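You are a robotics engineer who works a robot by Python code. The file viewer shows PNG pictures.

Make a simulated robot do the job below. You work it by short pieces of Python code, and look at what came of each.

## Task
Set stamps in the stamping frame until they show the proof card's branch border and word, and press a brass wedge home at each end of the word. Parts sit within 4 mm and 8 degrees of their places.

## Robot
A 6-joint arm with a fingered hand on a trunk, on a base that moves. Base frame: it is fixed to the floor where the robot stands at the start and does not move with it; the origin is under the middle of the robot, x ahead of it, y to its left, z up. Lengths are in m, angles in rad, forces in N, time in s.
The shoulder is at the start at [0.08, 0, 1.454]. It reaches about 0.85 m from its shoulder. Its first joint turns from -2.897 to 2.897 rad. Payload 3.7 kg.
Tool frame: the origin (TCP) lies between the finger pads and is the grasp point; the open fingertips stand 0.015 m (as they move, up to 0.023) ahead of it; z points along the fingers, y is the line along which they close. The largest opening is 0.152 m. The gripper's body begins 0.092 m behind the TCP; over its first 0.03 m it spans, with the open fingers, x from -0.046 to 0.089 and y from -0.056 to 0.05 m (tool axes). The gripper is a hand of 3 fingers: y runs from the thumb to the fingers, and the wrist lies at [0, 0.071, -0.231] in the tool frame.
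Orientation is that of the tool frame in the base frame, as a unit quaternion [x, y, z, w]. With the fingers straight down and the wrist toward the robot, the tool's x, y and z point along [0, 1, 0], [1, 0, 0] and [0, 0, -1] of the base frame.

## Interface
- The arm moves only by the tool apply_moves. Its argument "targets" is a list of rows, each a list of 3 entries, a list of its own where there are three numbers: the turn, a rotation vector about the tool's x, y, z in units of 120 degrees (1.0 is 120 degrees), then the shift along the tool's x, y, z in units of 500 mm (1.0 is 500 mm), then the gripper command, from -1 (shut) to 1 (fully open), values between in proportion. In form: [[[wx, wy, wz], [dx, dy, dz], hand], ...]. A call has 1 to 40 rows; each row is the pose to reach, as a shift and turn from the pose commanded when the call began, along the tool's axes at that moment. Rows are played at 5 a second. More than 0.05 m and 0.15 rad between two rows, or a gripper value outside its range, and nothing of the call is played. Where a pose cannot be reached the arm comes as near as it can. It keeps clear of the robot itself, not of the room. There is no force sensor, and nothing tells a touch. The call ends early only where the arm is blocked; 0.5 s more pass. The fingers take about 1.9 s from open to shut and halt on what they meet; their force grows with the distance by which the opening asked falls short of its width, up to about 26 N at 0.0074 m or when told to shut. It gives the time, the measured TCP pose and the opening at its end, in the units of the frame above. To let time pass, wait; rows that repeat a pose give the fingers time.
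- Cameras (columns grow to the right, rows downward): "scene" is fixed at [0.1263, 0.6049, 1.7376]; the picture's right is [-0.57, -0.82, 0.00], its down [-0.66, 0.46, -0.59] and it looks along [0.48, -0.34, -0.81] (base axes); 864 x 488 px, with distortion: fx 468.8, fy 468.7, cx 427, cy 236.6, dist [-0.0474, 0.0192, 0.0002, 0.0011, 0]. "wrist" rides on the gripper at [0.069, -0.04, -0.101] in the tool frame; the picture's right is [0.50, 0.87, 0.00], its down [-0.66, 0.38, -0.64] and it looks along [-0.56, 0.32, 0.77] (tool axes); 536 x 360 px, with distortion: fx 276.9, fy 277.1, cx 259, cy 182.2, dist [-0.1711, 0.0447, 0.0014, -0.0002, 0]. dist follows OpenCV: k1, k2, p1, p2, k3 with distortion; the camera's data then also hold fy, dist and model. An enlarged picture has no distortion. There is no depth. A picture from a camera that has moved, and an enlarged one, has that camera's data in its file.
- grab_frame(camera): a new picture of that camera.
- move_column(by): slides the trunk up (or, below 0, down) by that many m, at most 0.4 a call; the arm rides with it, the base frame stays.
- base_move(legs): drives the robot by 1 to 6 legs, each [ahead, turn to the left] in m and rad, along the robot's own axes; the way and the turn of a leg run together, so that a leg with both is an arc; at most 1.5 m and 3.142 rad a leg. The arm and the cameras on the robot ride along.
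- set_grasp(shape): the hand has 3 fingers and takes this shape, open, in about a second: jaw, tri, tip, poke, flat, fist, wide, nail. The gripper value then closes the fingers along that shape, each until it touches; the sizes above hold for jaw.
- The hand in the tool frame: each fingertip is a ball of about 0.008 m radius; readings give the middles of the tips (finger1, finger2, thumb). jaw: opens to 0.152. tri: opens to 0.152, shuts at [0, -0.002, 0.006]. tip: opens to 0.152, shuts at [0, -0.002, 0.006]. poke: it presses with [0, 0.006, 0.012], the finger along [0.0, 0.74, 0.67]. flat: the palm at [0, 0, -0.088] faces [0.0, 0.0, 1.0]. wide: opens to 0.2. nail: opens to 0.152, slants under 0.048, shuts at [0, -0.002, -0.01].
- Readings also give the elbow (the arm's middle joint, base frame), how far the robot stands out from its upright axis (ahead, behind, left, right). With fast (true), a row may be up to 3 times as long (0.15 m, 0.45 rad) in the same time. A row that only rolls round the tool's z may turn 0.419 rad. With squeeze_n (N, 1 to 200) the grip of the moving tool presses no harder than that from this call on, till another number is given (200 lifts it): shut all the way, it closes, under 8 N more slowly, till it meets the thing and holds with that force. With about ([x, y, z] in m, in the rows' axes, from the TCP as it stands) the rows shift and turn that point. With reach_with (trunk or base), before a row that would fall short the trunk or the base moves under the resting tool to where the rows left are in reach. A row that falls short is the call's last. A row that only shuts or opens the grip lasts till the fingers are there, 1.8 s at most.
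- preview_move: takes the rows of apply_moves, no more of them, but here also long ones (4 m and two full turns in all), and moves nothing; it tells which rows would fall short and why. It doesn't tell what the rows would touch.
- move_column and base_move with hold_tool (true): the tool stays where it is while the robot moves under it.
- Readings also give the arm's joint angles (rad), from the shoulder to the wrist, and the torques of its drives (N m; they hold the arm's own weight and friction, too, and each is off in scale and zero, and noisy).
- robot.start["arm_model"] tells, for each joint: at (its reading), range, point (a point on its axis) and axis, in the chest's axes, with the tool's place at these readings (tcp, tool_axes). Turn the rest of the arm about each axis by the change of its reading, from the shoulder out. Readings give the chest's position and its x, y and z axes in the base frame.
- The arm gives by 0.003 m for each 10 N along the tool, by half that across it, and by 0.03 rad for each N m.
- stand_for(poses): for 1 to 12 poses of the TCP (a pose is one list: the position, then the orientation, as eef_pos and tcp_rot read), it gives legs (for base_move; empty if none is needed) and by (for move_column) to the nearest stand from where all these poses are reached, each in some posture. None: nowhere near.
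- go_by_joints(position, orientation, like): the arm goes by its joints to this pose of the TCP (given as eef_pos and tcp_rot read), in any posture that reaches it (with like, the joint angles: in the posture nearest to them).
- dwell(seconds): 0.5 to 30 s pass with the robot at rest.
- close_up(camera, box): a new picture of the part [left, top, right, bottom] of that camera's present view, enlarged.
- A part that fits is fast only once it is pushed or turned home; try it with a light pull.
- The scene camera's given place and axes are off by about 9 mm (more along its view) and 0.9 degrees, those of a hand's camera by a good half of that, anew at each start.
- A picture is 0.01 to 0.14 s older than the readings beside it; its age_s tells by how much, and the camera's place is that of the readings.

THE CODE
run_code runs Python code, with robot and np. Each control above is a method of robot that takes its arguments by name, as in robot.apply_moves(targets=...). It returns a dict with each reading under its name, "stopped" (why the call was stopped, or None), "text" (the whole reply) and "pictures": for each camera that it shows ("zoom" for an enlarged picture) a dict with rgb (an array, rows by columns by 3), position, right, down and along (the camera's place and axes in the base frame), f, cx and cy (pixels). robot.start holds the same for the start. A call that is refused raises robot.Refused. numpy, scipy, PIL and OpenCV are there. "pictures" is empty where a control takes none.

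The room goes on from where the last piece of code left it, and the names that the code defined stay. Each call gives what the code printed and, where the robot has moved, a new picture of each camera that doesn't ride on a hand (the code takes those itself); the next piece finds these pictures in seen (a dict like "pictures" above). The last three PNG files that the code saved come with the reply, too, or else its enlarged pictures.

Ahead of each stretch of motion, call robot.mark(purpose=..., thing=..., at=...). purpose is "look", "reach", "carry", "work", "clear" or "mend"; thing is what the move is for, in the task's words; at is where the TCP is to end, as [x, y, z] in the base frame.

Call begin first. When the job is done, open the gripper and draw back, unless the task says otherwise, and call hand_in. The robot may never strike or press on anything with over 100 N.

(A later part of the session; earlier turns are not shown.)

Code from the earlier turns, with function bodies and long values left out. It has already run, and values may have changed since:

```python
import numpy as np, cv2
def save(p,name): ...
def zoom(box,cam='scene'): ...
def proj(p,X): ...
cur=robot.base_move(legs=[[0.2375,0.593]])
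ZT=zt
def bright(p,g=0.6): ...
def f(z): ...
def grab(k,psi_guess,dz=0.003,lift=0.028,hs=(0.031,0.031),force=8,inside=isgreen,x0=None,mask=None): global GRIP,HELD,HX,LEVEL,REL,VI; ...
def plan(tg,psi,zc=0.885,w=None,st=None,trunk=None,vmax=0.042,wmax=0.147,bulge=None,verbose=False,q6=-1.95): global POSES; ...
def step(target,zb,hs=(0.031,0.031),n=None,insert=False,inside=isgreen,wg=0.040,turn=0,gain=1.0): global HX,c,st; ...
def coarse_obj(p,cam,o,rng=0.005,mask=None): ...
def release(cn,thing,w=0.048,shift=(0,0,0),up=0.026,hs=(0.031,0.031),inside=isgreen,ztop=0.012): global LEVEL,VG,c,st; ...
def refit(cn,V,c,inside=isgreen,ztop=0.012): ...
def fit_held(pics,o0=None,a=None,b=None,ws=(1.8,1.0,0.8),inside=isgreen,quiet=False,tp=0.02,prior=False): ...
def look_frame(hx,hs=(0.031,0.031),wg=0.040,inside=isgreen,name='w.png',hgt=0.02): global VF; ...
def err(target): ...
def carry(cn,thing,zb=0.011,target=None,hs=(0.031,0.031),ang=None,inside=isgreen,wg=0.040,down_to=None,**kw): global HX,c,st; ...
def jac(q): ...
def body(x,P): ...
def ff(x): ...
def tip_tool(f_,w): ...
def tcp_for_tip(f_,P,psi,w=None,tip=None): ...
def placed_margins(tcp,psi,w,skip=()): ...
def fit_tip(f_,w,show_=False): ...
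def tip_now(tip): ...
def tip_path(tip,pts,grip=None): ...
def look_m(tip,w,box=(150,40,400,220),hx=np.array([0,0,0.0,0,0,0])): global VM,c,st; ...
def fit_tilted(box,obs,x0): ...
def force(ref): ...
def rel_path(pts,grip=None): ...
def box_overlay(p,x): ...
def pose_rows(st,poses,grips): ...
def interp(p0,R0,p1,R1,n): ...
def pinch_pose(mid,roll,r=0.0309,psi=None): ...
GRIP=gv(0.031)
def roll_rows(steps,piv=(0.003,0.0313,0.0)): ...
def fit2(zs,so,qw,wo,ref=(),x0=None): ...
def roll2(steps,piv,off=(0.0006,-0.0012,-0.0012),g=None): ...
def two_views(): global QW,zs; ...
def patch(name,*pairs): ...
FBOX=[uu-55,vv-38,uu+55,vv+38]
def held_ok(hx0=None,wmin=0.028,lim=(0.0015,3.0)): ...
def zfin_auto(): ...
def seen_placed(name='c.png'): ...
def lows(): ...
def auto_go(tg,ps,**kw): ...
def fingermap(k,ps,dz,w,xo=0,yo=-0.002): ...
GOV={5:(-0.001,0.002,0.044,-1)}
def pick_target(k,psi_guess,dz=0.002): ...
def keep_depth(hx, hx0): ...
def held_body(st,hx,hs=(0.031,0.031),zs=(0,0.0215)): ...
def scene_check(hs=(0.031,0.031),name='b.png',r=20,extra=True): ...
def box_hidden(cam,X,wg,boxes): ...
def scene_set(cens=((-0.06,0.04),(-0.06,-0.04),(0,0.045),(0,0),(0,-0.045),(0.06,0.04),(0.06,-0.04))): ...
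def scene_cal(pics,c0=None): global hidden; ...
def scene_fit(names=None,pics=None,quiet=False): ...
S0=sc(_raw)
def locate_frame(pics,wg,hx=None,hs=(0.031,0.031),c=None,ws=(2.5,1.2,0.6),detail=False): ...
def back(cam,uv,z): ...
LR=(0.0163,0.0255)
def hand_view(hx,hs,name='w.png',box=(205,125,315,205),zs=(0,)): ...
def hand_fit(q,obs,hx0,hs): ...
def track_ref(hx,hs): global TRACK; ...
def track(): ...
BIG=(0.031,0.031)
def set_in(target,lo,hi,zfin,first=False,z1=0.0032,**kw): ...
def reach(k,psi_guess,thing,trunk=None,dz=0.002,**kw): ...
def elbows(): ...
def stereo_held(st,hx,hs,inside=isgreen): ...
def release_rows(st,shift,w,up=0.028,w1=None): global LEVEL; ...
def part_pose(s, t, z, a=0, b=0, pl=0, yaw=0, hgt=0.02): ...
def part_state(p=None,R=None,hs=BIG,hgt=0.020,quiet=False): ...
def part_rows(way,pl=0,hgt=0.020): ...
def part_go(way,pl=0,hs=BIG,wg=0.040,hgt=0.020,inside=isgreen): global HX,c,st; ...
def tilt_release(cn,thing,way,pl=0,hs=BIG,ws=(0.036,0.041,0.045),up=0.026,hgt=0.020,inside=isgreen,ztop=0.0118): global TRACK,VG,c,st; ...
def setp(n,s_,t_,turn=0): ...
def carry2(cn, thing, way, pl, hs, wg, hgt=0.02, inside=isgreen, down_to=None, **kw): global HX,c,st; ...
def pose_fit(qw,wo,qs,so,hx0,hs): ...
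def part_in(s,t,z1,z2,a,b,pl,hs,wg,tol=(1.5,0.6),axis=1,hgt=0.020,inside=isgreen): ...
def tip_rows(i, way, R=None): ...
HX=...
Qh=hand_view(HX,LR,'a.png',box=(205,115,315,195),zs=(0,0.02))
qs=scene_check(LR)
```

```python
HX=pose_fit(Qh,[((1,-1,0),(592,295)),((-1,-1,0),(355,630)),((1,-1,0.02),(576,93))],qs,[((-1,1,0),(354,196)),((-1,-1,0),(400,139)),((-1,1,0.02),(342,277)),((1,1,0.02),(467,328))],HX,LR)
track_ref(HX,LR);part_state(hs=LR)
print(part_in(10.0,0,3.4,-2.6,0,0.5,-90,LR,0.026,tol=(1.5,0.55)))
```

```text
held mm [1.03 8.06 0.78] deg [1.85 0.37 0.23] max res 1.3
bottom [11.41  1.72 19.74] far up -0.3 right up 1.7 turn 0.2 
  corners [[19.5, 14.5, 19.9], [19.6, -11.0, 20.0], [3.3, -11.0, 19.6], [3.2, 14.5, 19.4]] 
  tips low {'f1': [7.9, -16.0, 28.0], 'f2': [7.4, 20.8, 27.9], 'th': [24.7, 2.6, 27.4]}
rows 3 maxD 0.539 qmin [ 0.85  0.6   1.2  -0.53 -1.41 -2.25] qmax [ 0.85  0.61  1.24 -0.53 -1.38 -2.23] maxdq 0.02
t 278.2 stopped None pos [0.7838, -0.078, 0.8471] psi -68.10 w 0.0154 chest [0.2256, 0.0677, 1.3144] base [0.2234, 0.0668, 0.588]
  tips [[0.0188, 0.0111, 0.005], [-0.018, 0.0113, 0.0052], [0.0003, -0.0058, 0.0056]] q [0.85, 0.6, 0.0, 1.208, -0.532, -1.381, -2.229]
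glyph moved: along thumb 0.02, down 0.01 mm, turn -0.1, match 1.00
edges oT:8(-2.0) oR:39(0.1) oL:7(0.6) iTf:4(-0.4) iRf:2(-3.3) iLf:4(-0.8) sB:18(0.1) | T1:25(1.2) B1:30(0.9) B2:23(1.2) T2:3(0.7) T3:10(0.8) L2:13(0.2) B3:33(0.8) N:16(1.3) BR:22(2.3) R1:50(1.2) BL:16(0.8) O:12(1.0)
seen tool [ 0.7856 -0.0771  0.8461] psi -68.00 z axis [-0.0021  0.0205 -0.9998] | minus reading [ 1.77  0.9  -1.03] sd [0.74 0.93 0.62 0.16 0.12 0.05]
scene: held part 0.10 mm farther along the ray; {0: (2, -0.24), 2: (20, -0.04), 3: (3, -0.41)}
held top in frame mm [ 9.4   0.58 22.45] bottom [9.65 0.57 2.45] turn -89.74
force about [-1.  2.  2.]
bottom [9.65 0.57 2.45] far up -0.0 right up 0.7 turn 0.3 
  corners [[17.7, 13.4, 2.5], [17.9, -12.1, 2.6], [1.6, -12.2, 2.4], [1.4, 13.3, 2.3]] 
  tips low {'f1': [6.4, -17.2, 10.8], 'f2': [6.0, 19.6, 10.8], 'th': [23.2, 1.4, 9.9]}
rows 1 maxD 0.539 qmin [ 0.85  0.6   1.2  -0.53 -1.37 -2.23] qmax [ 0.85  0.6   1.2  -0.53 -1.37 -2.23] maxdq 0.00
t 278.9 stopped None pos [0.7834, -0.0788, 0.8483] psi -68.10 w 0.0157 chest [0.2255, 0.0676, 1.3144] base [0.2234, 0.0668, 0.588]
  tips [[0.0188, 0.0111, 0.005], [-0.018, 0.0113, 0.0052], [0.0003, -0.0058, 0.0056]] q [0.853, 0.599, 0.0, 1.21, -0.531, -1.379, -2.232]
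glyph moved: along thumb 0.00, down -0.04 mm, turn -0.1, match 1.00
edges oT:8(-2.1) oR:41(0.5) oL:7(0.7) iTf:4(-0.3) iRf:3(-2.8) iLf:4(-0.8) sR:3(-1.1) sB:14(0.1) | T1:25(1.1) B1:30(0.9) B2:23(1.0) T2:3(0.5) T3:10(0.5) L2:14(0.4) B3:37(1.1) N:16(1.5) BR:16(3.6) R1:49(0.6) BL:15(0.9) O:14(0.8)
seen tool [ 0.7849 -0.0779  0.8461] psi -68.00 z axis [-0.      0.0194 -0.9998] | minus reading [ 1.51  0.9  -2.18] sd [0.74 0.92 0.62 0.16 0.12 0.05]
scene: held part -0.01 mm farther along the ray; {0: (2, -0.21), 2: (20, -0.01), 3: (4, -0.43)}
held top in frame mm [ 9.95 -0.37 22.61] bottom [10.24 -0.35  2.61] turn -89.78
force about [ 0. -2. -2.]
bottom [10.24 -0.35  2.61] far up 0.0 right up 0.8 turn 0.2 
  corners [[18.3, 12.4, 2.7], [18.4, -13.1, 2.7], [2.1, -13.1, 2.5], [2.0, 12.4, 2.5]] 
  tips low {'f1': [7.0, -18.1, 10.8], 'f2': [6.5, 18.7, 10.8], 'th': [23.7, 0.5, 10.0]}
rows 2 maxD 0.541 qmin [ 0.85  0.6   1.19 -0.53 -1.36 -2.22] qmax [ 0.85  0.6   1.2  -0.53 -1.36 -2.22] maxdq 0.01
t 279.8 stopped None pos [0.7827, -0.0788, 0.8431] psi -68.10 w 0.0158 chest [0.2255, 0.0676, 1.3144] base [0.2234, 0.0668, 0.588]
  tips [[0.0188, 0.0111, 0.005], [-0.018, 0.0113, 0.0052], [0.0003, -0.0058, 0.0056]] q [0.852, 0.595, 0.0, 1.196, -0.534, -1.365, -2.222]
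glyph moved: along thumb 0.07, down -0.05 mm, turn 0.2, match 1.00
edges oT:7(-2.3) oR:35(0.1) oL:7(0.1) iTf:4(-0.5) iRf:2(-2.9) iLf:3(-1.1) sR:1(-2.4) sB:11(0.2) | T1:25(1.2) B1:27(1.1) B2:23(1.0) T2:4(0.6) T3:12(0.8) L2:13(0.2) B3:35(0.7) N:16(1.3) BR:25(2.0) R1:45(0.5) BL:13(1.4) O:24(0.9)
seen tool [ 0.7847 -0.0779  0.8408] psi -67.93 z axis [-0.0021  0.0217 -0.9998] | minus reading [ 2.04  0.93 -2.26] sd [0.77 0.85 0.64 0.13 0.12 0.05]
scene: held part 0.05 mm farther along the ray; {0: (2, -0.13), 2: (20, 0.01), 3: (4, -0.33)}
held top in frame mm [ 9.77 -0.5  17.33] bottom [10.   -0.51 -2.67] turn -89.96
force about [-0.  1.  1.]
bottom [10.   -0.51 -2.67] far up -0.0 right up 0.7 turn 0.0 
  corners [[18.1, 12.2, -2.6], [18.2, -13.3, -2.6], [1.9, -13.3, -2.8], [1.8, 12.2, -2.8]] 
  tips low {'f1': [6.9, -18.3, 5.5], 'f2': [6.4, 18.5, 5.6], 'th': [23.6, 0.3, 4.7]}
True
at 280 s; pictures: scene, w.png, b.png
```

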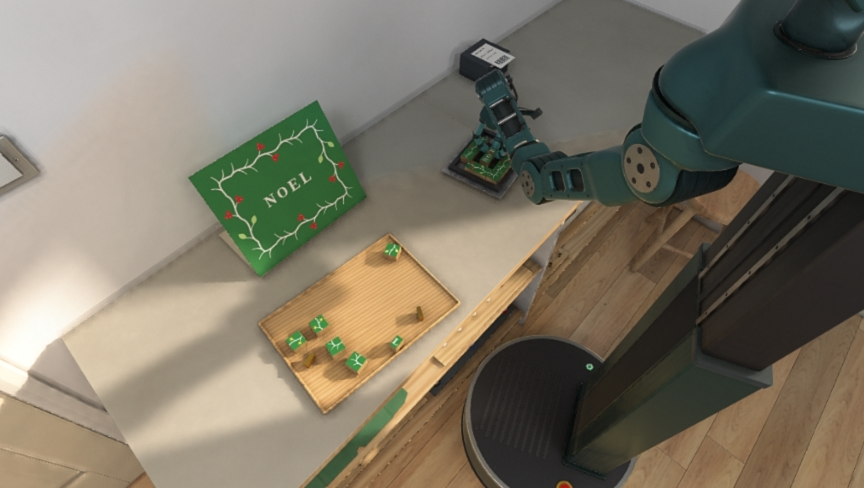

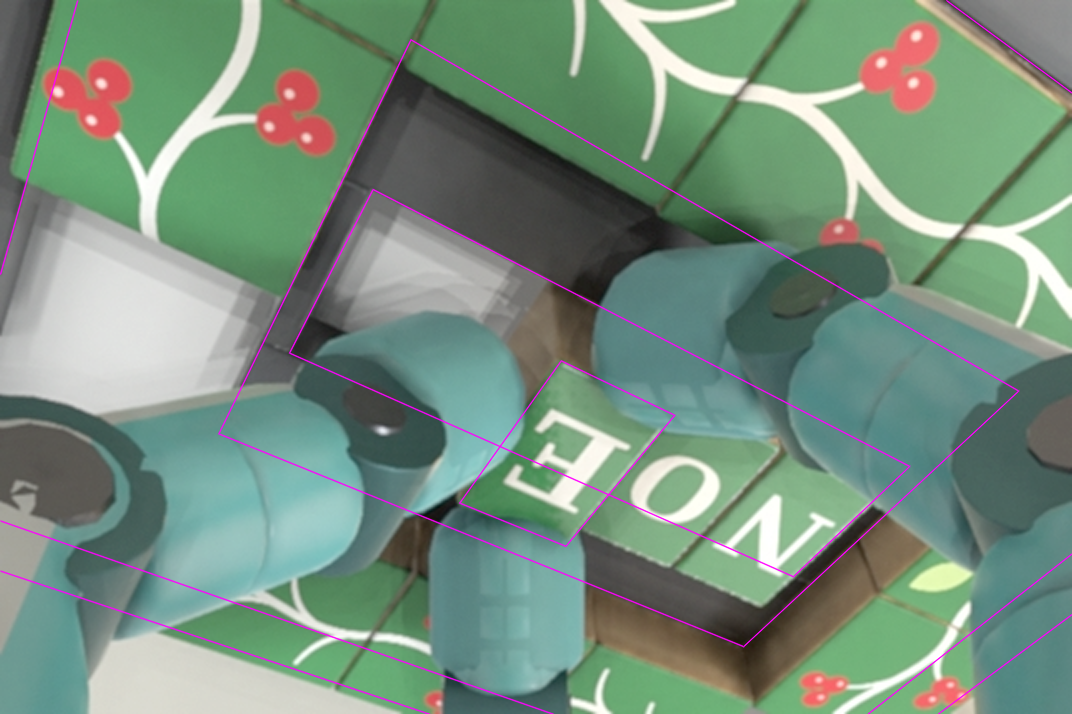

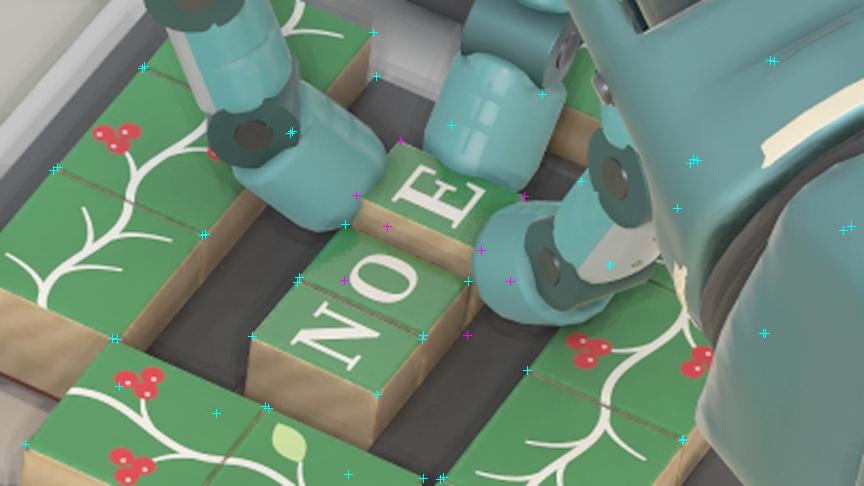

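```python
setp('N',-27.6,-0.1);setp('O',-10.8,0)
tilt_release('E','letter E stamp',[(8.4,-0.3,-2.7,0,0.5,0),(6.5,-0.1,-2.7,0,0.3,0),(5.8,-0.1,-2.7,0,0.3,0)],pl=-90,hs=LR,ws=(0.028,0.032,0.038))
```

```text
t 282.9 stopped None pos [0.7808, -0.0731, 0.8698] psi -69.02 w 0.0379 chest [0.2256, 0.0677, 1.3144] base [0.2234, 0.0668, 0.588]
  tips [[0.0249, 0.0135, 0.0057], [-0.0223, 0.0124, 0.0063], [0.0001, -0.0269, 0.0063]] q [0.833, 0.599, 0.0, 1.292, -0.557, -1.461, -2.248]
edges oT:11(-1.5) oR:43(0.3) oL:12(1.1) iTf:6(0.1) iLf:4(0.1) sTf:2(-1.7) sB:6(0.1) | T1:43(1.4) B1:31(0.3) B2:27(2.4) T2:16(1.8) T3:12(2.7) L2:25(0.5) B3:30(0.5) N:11(2.3) BR:17(1.0) R1:42(0.8) BL:40(0.8) O:16(1.6)
seen tool [ 0.7831 -0.073   0.8675] psi -68.81 z axis [-0.0081  0.0021 -1.    ] | minus reading [ 2.27  0.14 -2.27] sd [0.82 0.92 0.68 0.18 0.14 0.06]
fit 0.7790 -0.0665 z 0.8355 ang -68.93 edges [86 69  1 84] med mm 0.031
E placed at mm [ 5.07 -0.15] turn -0.6 free fit [ 5.29 -0.56 12.62]
fit 0.7672 -0.0349 z 0.8354 ang 20.55 edges [47  0  0 29] med mm 0.024
N placed at mm [-28.87   0.43] turn -1.1 free fit [-28.46   0.03  12.46]
fit 0.7739 -0.0533 z 0.8359 ang -69.57 edges [ 7  1  0 74] med mm 0.034
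O placed at mm [-9.45  0.23] turn -1.5 free fit [-8.96 -0.47 13.  ]
at 283 s; pictures: scene, rel.png, b.png
```

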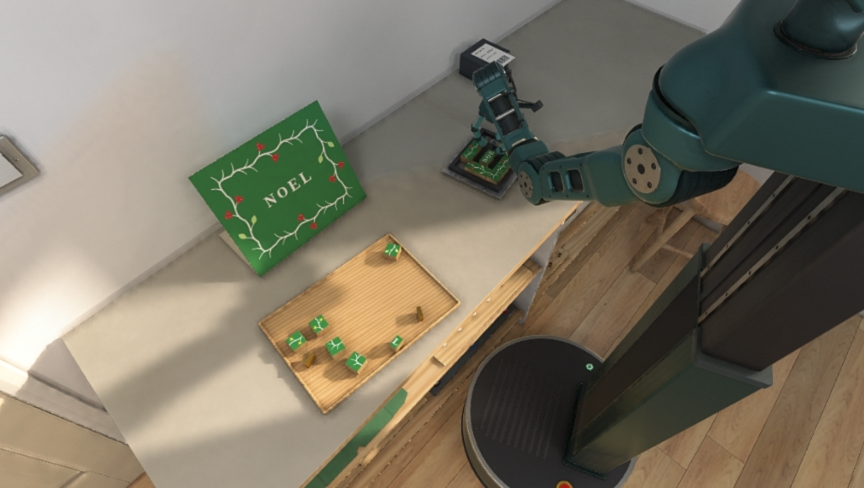

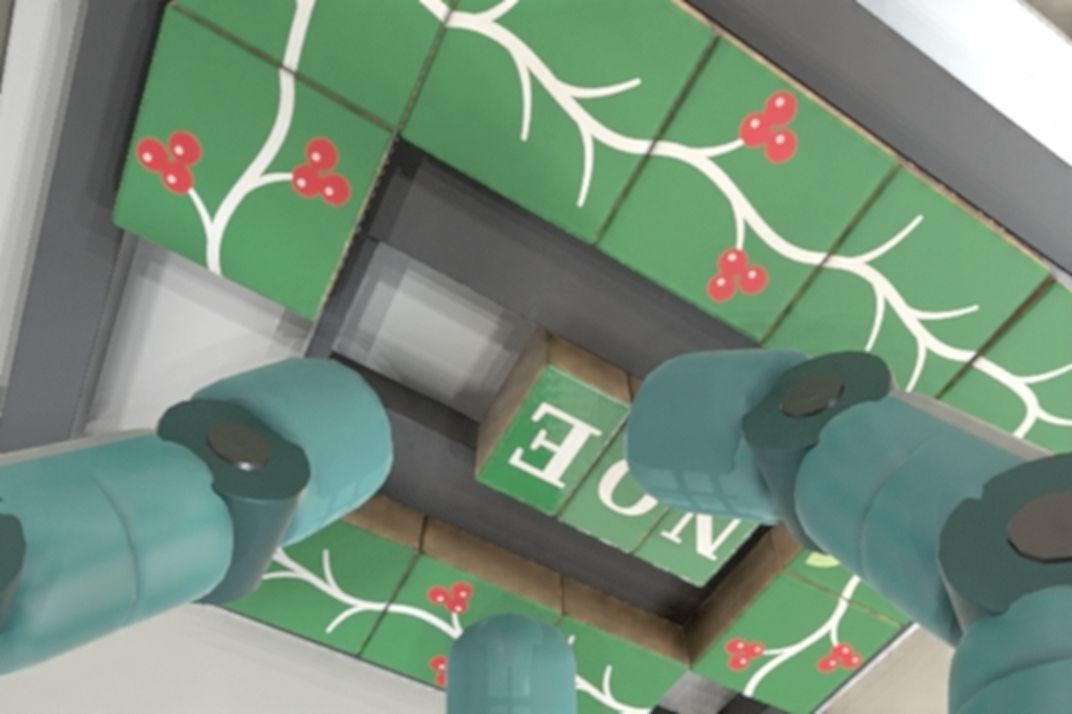

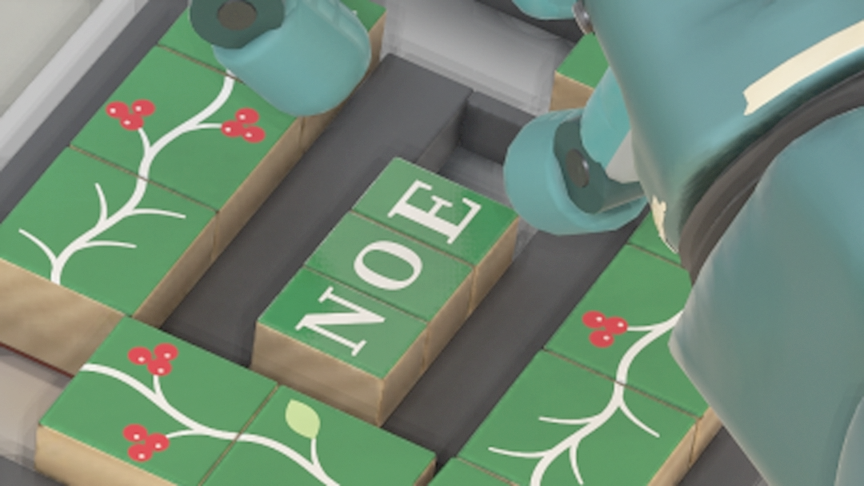

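```python
setp('N',-28.9,0.1,-0.8);setp('O',-11.9,0,-1);MOVING=set();GOV[1]=(0,0.0,0.047,0)
reach(1,-52.7,'leaf stamp',dz=0.002);SP=scene_fit(['N','E','T1','T3','R1'])
```

```text
grasp 1 (0, 0.0, 0.047, 0) {'f1-1': 1.1, 'f2-1': 1.1}
turn 16 bulge 0.00 max lean 0 (end need 0) step 0.044 0.031 rows 13 maxD 0.523 qmin [-0.08  0.38  1.31 -0.76 -1.93 -2.26] qmax [ 0.83  0.59  1.72 -0.56 -1.47 -1.82] maxdq 0.12
t 285.9 stopped None pos [0.6712, 0.3202, 0.8534] psi -52.44 w 0.0464 chest [0.2253, 0.0679, 1.3144] base [0.2234, 0.0668, 0.588]
  tips [[0.0271, 0.0156, 0.0063], [-0.0268, 0.0156, 0.0064], [-0.0001, -0.0325, 0.0063]] q [-0.084, 0.422, 0.0, 1.539, -0.745, -1.869, -1.82]
seen tool [0.6718 0.3203 0.8545] psi -52.10 z axis [ 0.0094 -0.006  -0.9999] | minus reading [0.5754 0.0742 1.1299] | stamps {1: 111} med 0.09
fit 0.6709 0.3202 z 0.8319 ang 37.07 edges [36 27 22 26] med mm 0.015
  moved by mm 0.0 -0.0 deg -0.2
N [-29.16   0.12] turn -0.6 [58  0 84 75] 
E [ 4.78 -0.16] turn -0.6 [81 59  0 84] 
T1 [-33.04  48.01] turn 0.5 [51  0 42 39] 
T3 [30.43 47.89] turn 0.4 [31 30 49  0] 
R1 [ 63.98 -16.81] turn 0.1 [45 28  3 52]
at 286 s; pictures: scene, w.png
```

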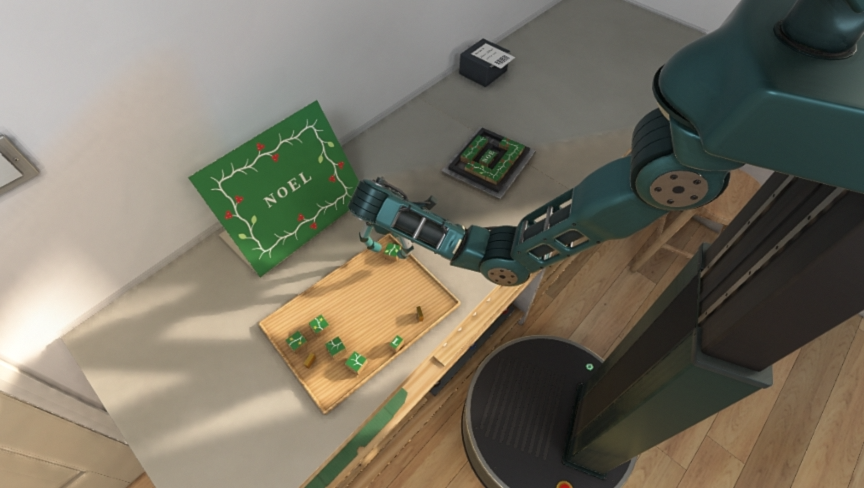

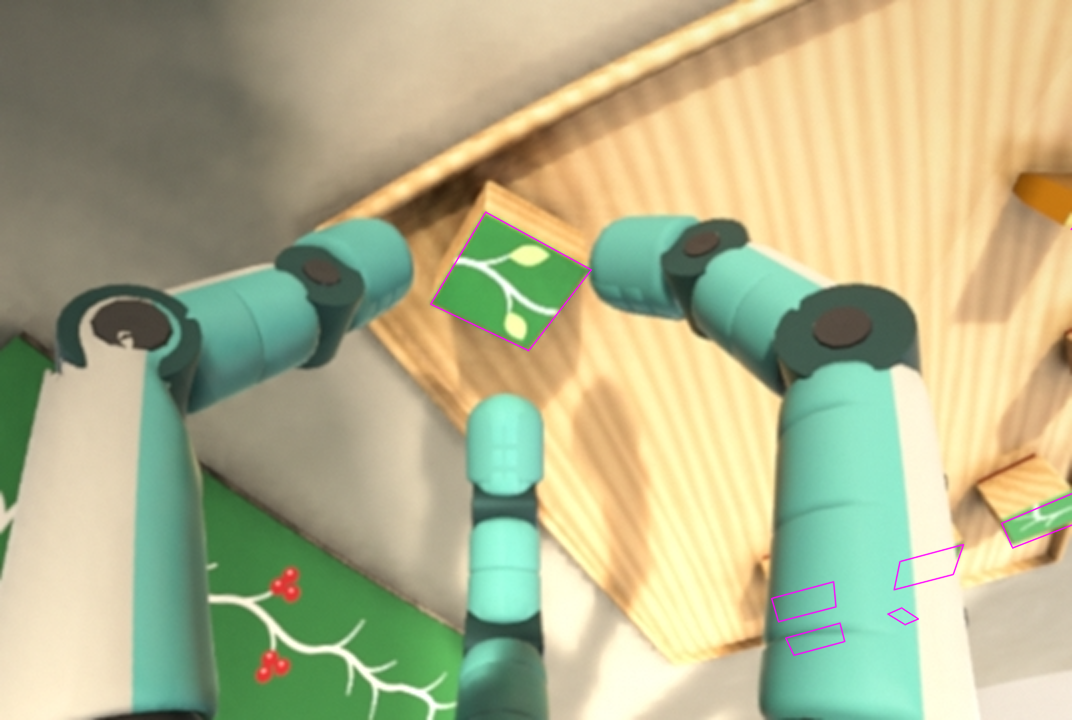

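```python
setp('O',-12.2,0,-0.8)
grab(1,-52.7,dz=0.002,force=8,x0=[0.0005,0.001,0.001,0,0,0]);held_ok();hx0=HX.copy();MOVING={'R1','BR'};TRACK=None
carry2('R2','leaf stamp',(64,16.3,18.5),0,BIG,0.04);held_ok(hx0);track_ref(HX,BIG)
```

```text
grasp 1 (0, 0.0, 0.047, 0) {'f1-1': 1.1, 'f2-1': 1.1}
down mm [ -0.88  -0.11 -20.61] deg -0.83
t 289.4 stopped None pos [0.6707, 0.3191, 0.8624] psi -53.17 w 0.0303 chest [0.2254, 0.0678, 1.3144] base [0.2234, 0.0668, 0.588]
  tips [[0.0217, 0.012, 0.0057], [-0.0222, 0.0134, 0.0066], [-0.0005, -0.0193, 0.0051]] q [-0.084, 0.428, 0.0, 1.559, -0.752, -1.895, -1.827]
held mm [0.38 2.18 0.62] tilt/yaw deg [1.4  0.09 0.04] edges [44 73 37 27] med mm 0.012
design heading minus hand heading 180.0
turn -285 bulge 0.00 max lean 54 (end need 0) step 0.016 0.146 rows 40 maxD 0.568 qmin [-0.08  0.06  0.97 -0.75 -1.95 -1.82] qmax [ 1.09  0.75  2.14  0.71 -1.28  2.24] maxdq 0.16
turn -285 bulge 0.00 max lean 54 (end need 0) step 0.019 0.188 rows 32 maxD 0.568 qmin [-0.08  0.06  0.97 -0.75 -1.95 -1.82] qmax [ 1.09  0.75  2.14  0.7  -1.28  2.24] maxdq 0.18
lowest point over tops mm [8, 22, 34, 37, 38, 38, 39, 40, 41, 43, 42, 41, 40, 40, 40, 41, 42, 42, 40, 39, 38, 37, 37, 36, 35, 34, 33, 32, 26, 15, 7, 5]
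left to go mm [456, 454, 446, 433, 416, 400, 383, 366, 348, 330, 312, 293, 274, 255, 236, 217, 198, 180, 163, 146, 129, 113, 98, 82, 66, 50, 34, 17, 2, 0, 0, 0]
t 296.3 stopped None pos [0.8159, -0.1142, 0.8637] psi 21.35 w 0.0299 chest [0.2256, 0.0676, 1.3144] base [0.2234, 0.0668, 0.588]
  tips [[0.0217, 0.012, 0.0057], [-0.0211, 0.0123, 0.006], [-0.0005, -0.0193, 0.0051]] q [1.086, 0.752, 0.0, 0.97, 0.541, -1.272, 2.227]
held mm [0.68 2.7  0.66] tilt/yaw deg [1.05 0.68 0.23] edges [47 69 12 28] med mm 0.014
edges oT:35(-0.4) oRf:12(3.2) iTf:3(-0.7) iR:37(-0.3) iLf:8(-0.3) | T1:25(0.8) B1:9(0.9) B2:11(3.7) L1:13(0.6) T2:14(0.2) L2:34(0.4) B3:31(0.8) BR:2(2.3) R1:4(0.1)
seen tool [ 0.8155 -0.1141  0.8605] psi 21.14 z axis [-0.0013  0.0029 -1.    ] | minus reading [-0.37  0.11 -3.16] sd [1.23 1.21 0.78 0.23 0.24 0.11]
scene: held part -0.50 mm farther along the ray; {0: (6, -0.17), 2: (6, 0.04), 3: (10, -0.13)}
held top in frame mm [63.89 13.31 37.39] bottom [64.07 13.67 17.4 ] turn -0.70
bottom [64.07 13.67 17.4 ] far up 1.0 right up 0.5 turn -0.7 
  corners [[48.8, 29.4, 17.5], [79.8, 29.0, 17.8], [79.4, -2.0, 17.3], [48.4, -1.6, 17.0]] 
  tips low {'f1': [84.5, 3.7, 24.4], 'f2': [41.7, 3.7, 24.2], 'th': [62.6, 35.1, 25.0]}
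at 296 s; pictures: scene, w.png, b.png
```

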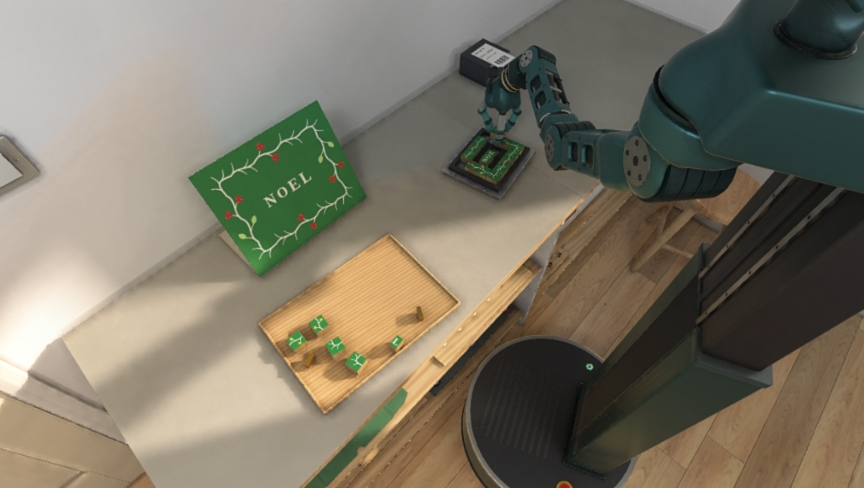

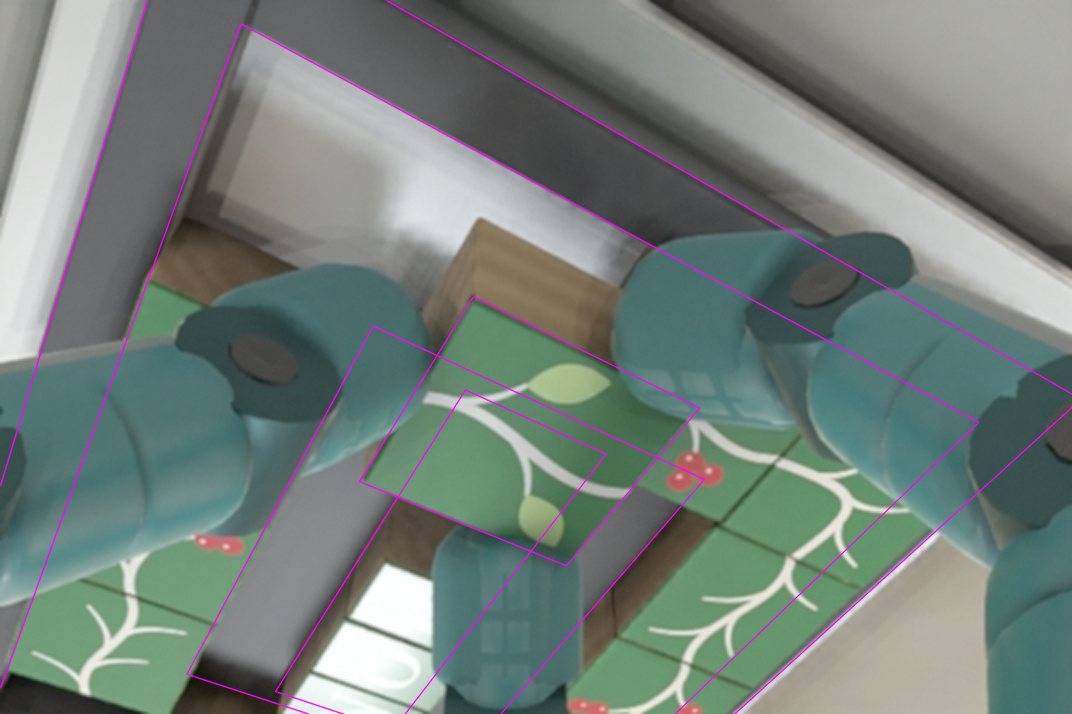

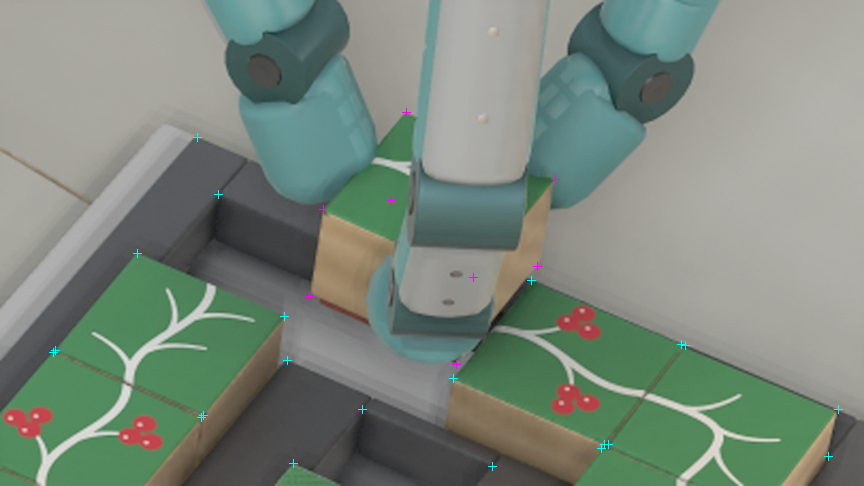

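```python
ok=part_in(64.0,16.6,3.4,-4.0,0.8,0.3,0,BIG,0.04,tol=(0.7,1.6));print(ok)
```

```text
rows 3 maxD 0.577 qmin [ 1.08  0.76  0.87  0.55 -1.25  2.18] qmax [ 1.09  0.77  0.93  0.56 -1.22  2.21] maxdq 0.04
t 297.4 stopped None pos [0.8162, -0.1131, 0.8489] psi 22.02 w 0.0299 chest [0.2254, 0.0677, 1.3144] base [0.2234, 0.0668, 0.588]
  tips [[0.0217, 0.012, 0.0057], [-0.0211, 0.0123, 0.006], [-0.0005, -0.0193, 0.0051]] q [1.08, 0.775, 0.0, 0.873, 0.548, -1.222, 2.182]
glyph moved: along thumb 0.03, down 0.08 mm, turn 0.0, match 1.00
edges oT:30(-0.5) oRf:6(3.7) iR:10(-0.4) iLf:6(-0.5) | T1:24(1.0) B1:8(0.3) B2:10(0.1) L1:13(0.4) T2:13(0.2) T3:9(0.9) L2:36(0.5) B3:22(0.8) BR:2(1.5) R1:18(0.4)
seen tool [ 0.8173 -0.1132  0.8459] psi 22.04 z axis [-0.0147 -0.0014 -0.9999] | minus reading [ 1.14 -0.1  -3.  ] sd [1.1  1.04 0.71 0.19 0.2  0.11]
scene: held part 0.02 mm farther along the ray; {0: (6, -0.1), 2: (5, -0.02), 3: (10, -0.06)}
held top in frame mm [63.75 15.3  22.69] bottom [63.9  15.38  2.69] turn 0.19
force about [ 0. -0. -0.]
bottom [63.9  15.38  2.69] far up 0.2 right up 0.4 turn 0.2 
  corners [[48.4, 30.8, 2.6], [79.3, 30.9, 2.9], [79.5, -0.1, 2.7], [48.5, -0.2, 2.5]] 
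  tips low {'f1': [84.5, 5.9, 9.9], 'f2': [41.7, 5.3, 9.7], 'th': [62.1, 37.1, 10.1]}
rows 2 maxD 0.581 qmin [ 1.08  0.78  0.83  0.55 -1.2   2.16] qmax [ 1.08  0.78  0.85  0.55 -1.19  2.17] maxdq 0.02
t 298.3 stopped None pos [0.8186, -0.1123, 0.8413] psi 22.02 w 0.03 chest [0.2255, 0.0676, 1.3144] base [0.2234, 0.0668, 0.588]
  tips [[0.0217, 0.012, 0.0057], [-0.0211, 0.0123, 0.006], [-0.0005, -0.0193, 0.0051]] q [1.079, 0.78, 0.0, 0.836, 0.553, -1.196, 2.168]
glyph moved: along thumb 0.03, down 0.06 mm, turn 0.0, match 1.00
edges oT:28(-0.3) oRf:11(4.2) iR:7(-0.9) | T1:20(0.7) B1:9(0.6) B2:9(0.3) L1:1(1.3) T2:13(0.2) T3:16(0.7) L2:15(0.6) B3:19(0.8) R1:17(0.3) O:1(0.1)
seen tool [ 0.8184 -0.1129  0.8394] psi 22.05 z axis [-0.0169 -0.0014 -0.9999] | minus reading [-0.18 -0.61 -1.9 ] sd [1.32 1.25 0.77 0.21 0.22 0.12]
scene: held part 0.08 mm farther along the ray; {0: (5, -0.02), 2: (6, -0.03), 3: (10, -0.0)}
held top in frame mm [63.85 16.38 16.17] bottom [63.99 16.43 -3.83] turn 0.17
force about [-0.  0.  1.]
bottom [63.99 16.43 -3.83] far up 0.1 right up 0.4 turn 0.2 
  corners [[48.4, 31.9, -3.9], [79.4, 32.0, -3.7], [79.5, 1.0, -3.8], [48.5, 0.9, -4.0]] 
  tips low {'f1': [84.7, 7.0, 3.4], 'f2': [41.9, 6.4, 3.3], 'th': [62.2, 38.2, 3.6]}
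True
at 298 s; pictures: scene, w.png, b.png
```

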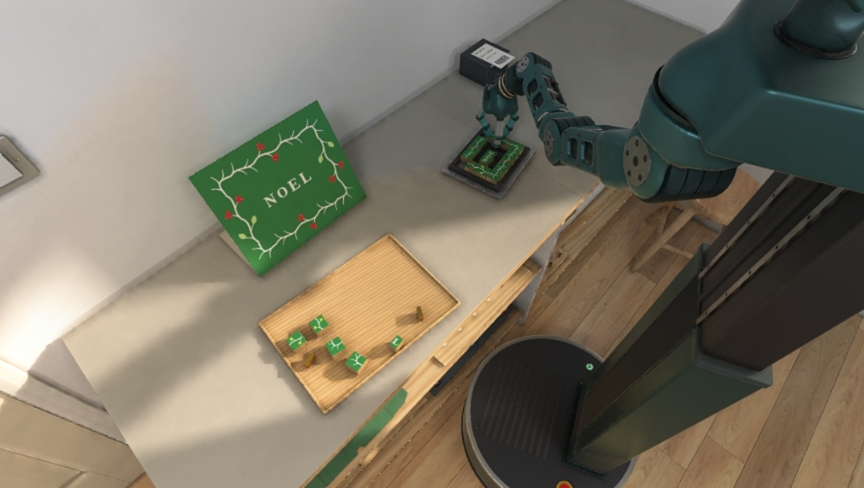

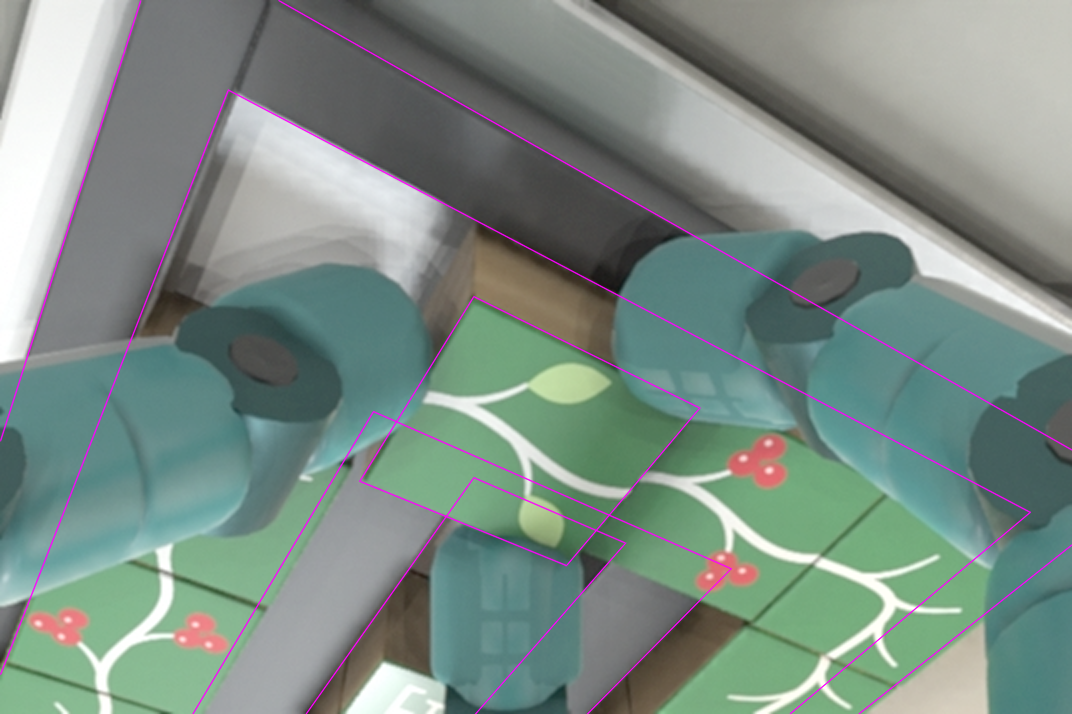

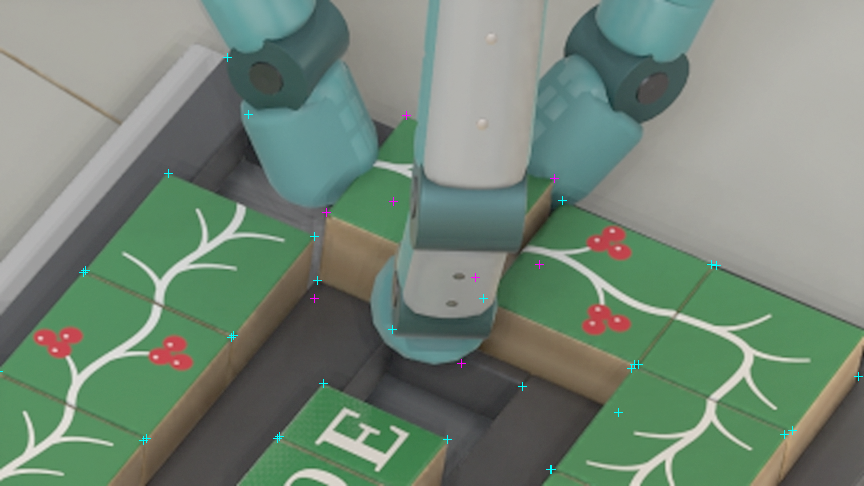

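```python
tilt_release('R2','leaf stamp',[(64.0,15.2,-3.8,0.1,0.4,0.2)],pl=0,ws=(0.038,0.042,0.045))
```

```text
t 300.9 stopped None pos [0.817, -0.1132, 0.8709] psi 21.60 w 0.0452 chest [0.2255, 0.0677, 1.3144] base [0.2234, 0.0668, 0.588]
  tips [[0.0269, 0.0142, 0.0061], [-0.0277, 0.0146, 0.006], [0.0, -0.0306, 0.0056]] q [1.087, 0.757, 0.0, 0.983, 0.55, -1.288, 2.231]
edges oRf:24(0.8) iR:9(-2.5) iLf:12(-0.5) sBf:10(-0.5) | T1:28(0.8) B1:10(0.4) B2:12(0.8) L1:12(0.7) T2:14(0.9) T3:8(0.7) L2:34(0.4) B3:37(0.6) BR:2(2.4) R1:13(1.6)
seen tool [ 0.818  -0.1134  0.8679] psi 21.67 z axis [ 0.0076  0.0067 -0.9999] | minus reading [ 0.96 -0.2  -2.99] sd [1.49 1.16 0.92 0.24 0.29 0.19]
fit 0.8154 -0.1157 z 0.8350 ang 22.06 edges [66 77  6 78] med mm 0.036
R2 placed at mm [64.26 15.13] turn 0.4 free fit [64.38 15.17 12.04]
fit 0.7567 -0.1384 z 0.8348 ang -68.17 edges [ 0 20  2  0] med mm 0.021
BR placed at mm [ 64.78 -47.92] turn 0.3 free fit [ 63.9  -47.84  11.91]
fit 0.7870 -0.1275 z 0.8356 ang 21.90 edges [ 5  0  0 56] med mm 0.030
R1 placed at mm [ 64.33 -15.94] turn 0.3 free fit [ 64.9  -15.58  12.72]
at 301 s; pictures: scene, rel.png, b.png
```

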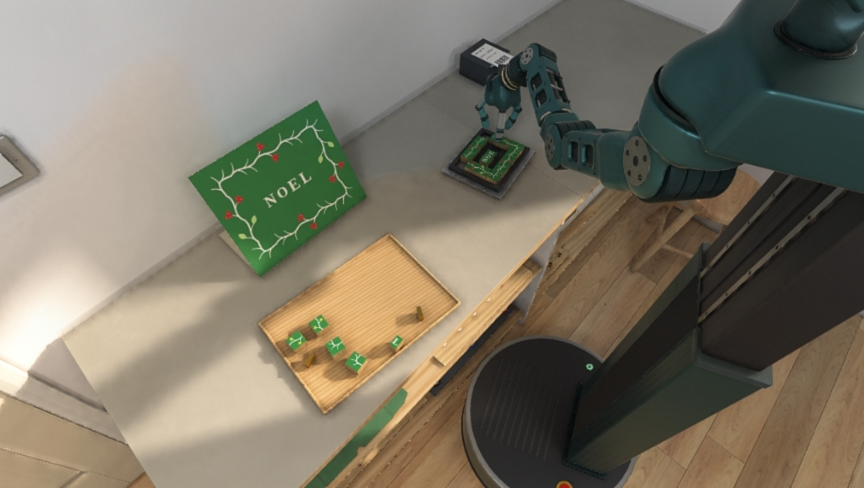

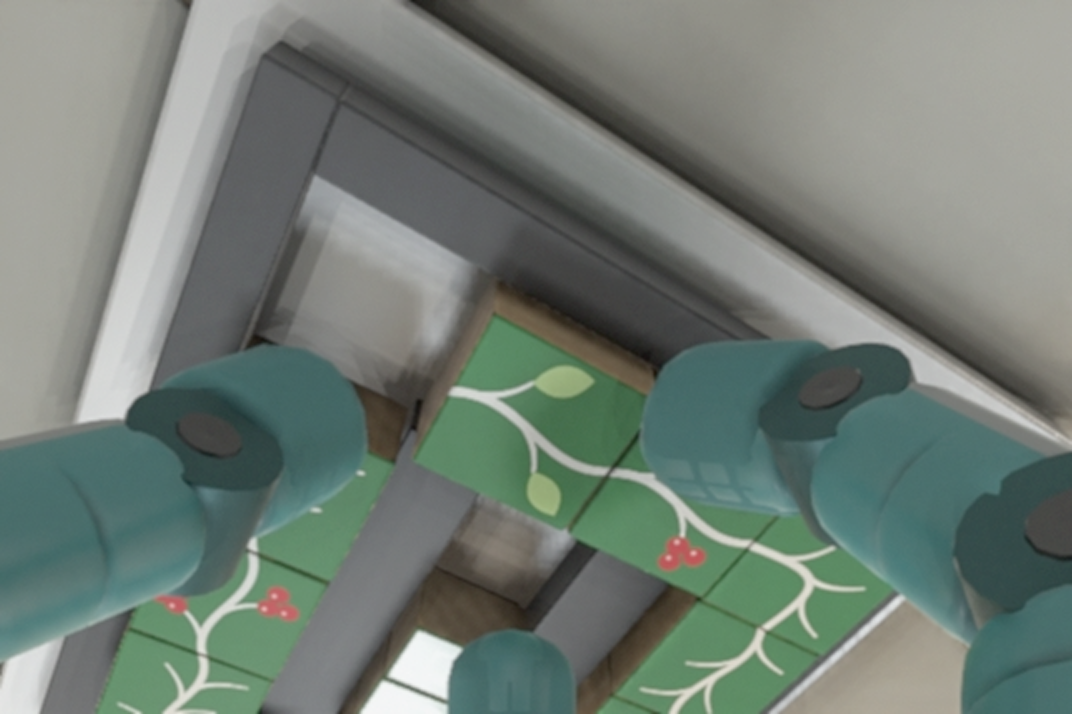

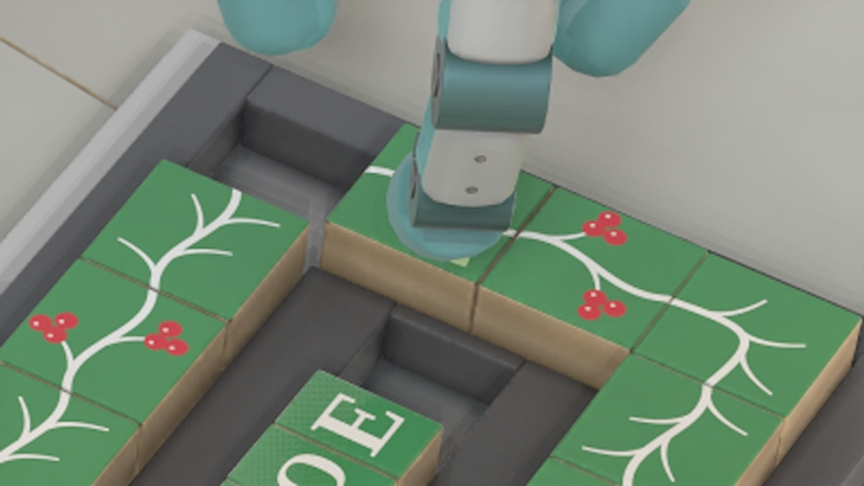

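```python
import inspect
r=robot.grab_frame(camera='scene');p=r['pictures']['scene'];save(p,'a.png')
print(FBOX)
save(bright(zoom(FBOX),0.7),'b.png')
uu,vv=proj(S0,np.array([[0.53,0.50,ZT]]))[0];print(uu,vv)
save(bright(zoom([uu-90,vv-55,uu+90,vv+55]),0.8),'c.png')
print(cur['eef_pos'],GRIP)
```

```text
[np.float64(434.67718079647364), np.float64(119.32709840131918), np.float64(544.6771807964736), np.float64(195.32709840131918)]
355.71114872180766 337.943575106456
[0.817, -0.1132, 0.8709] -0.4078947368421053
at 301 s; pictures: a.png, b.png, c.png
```

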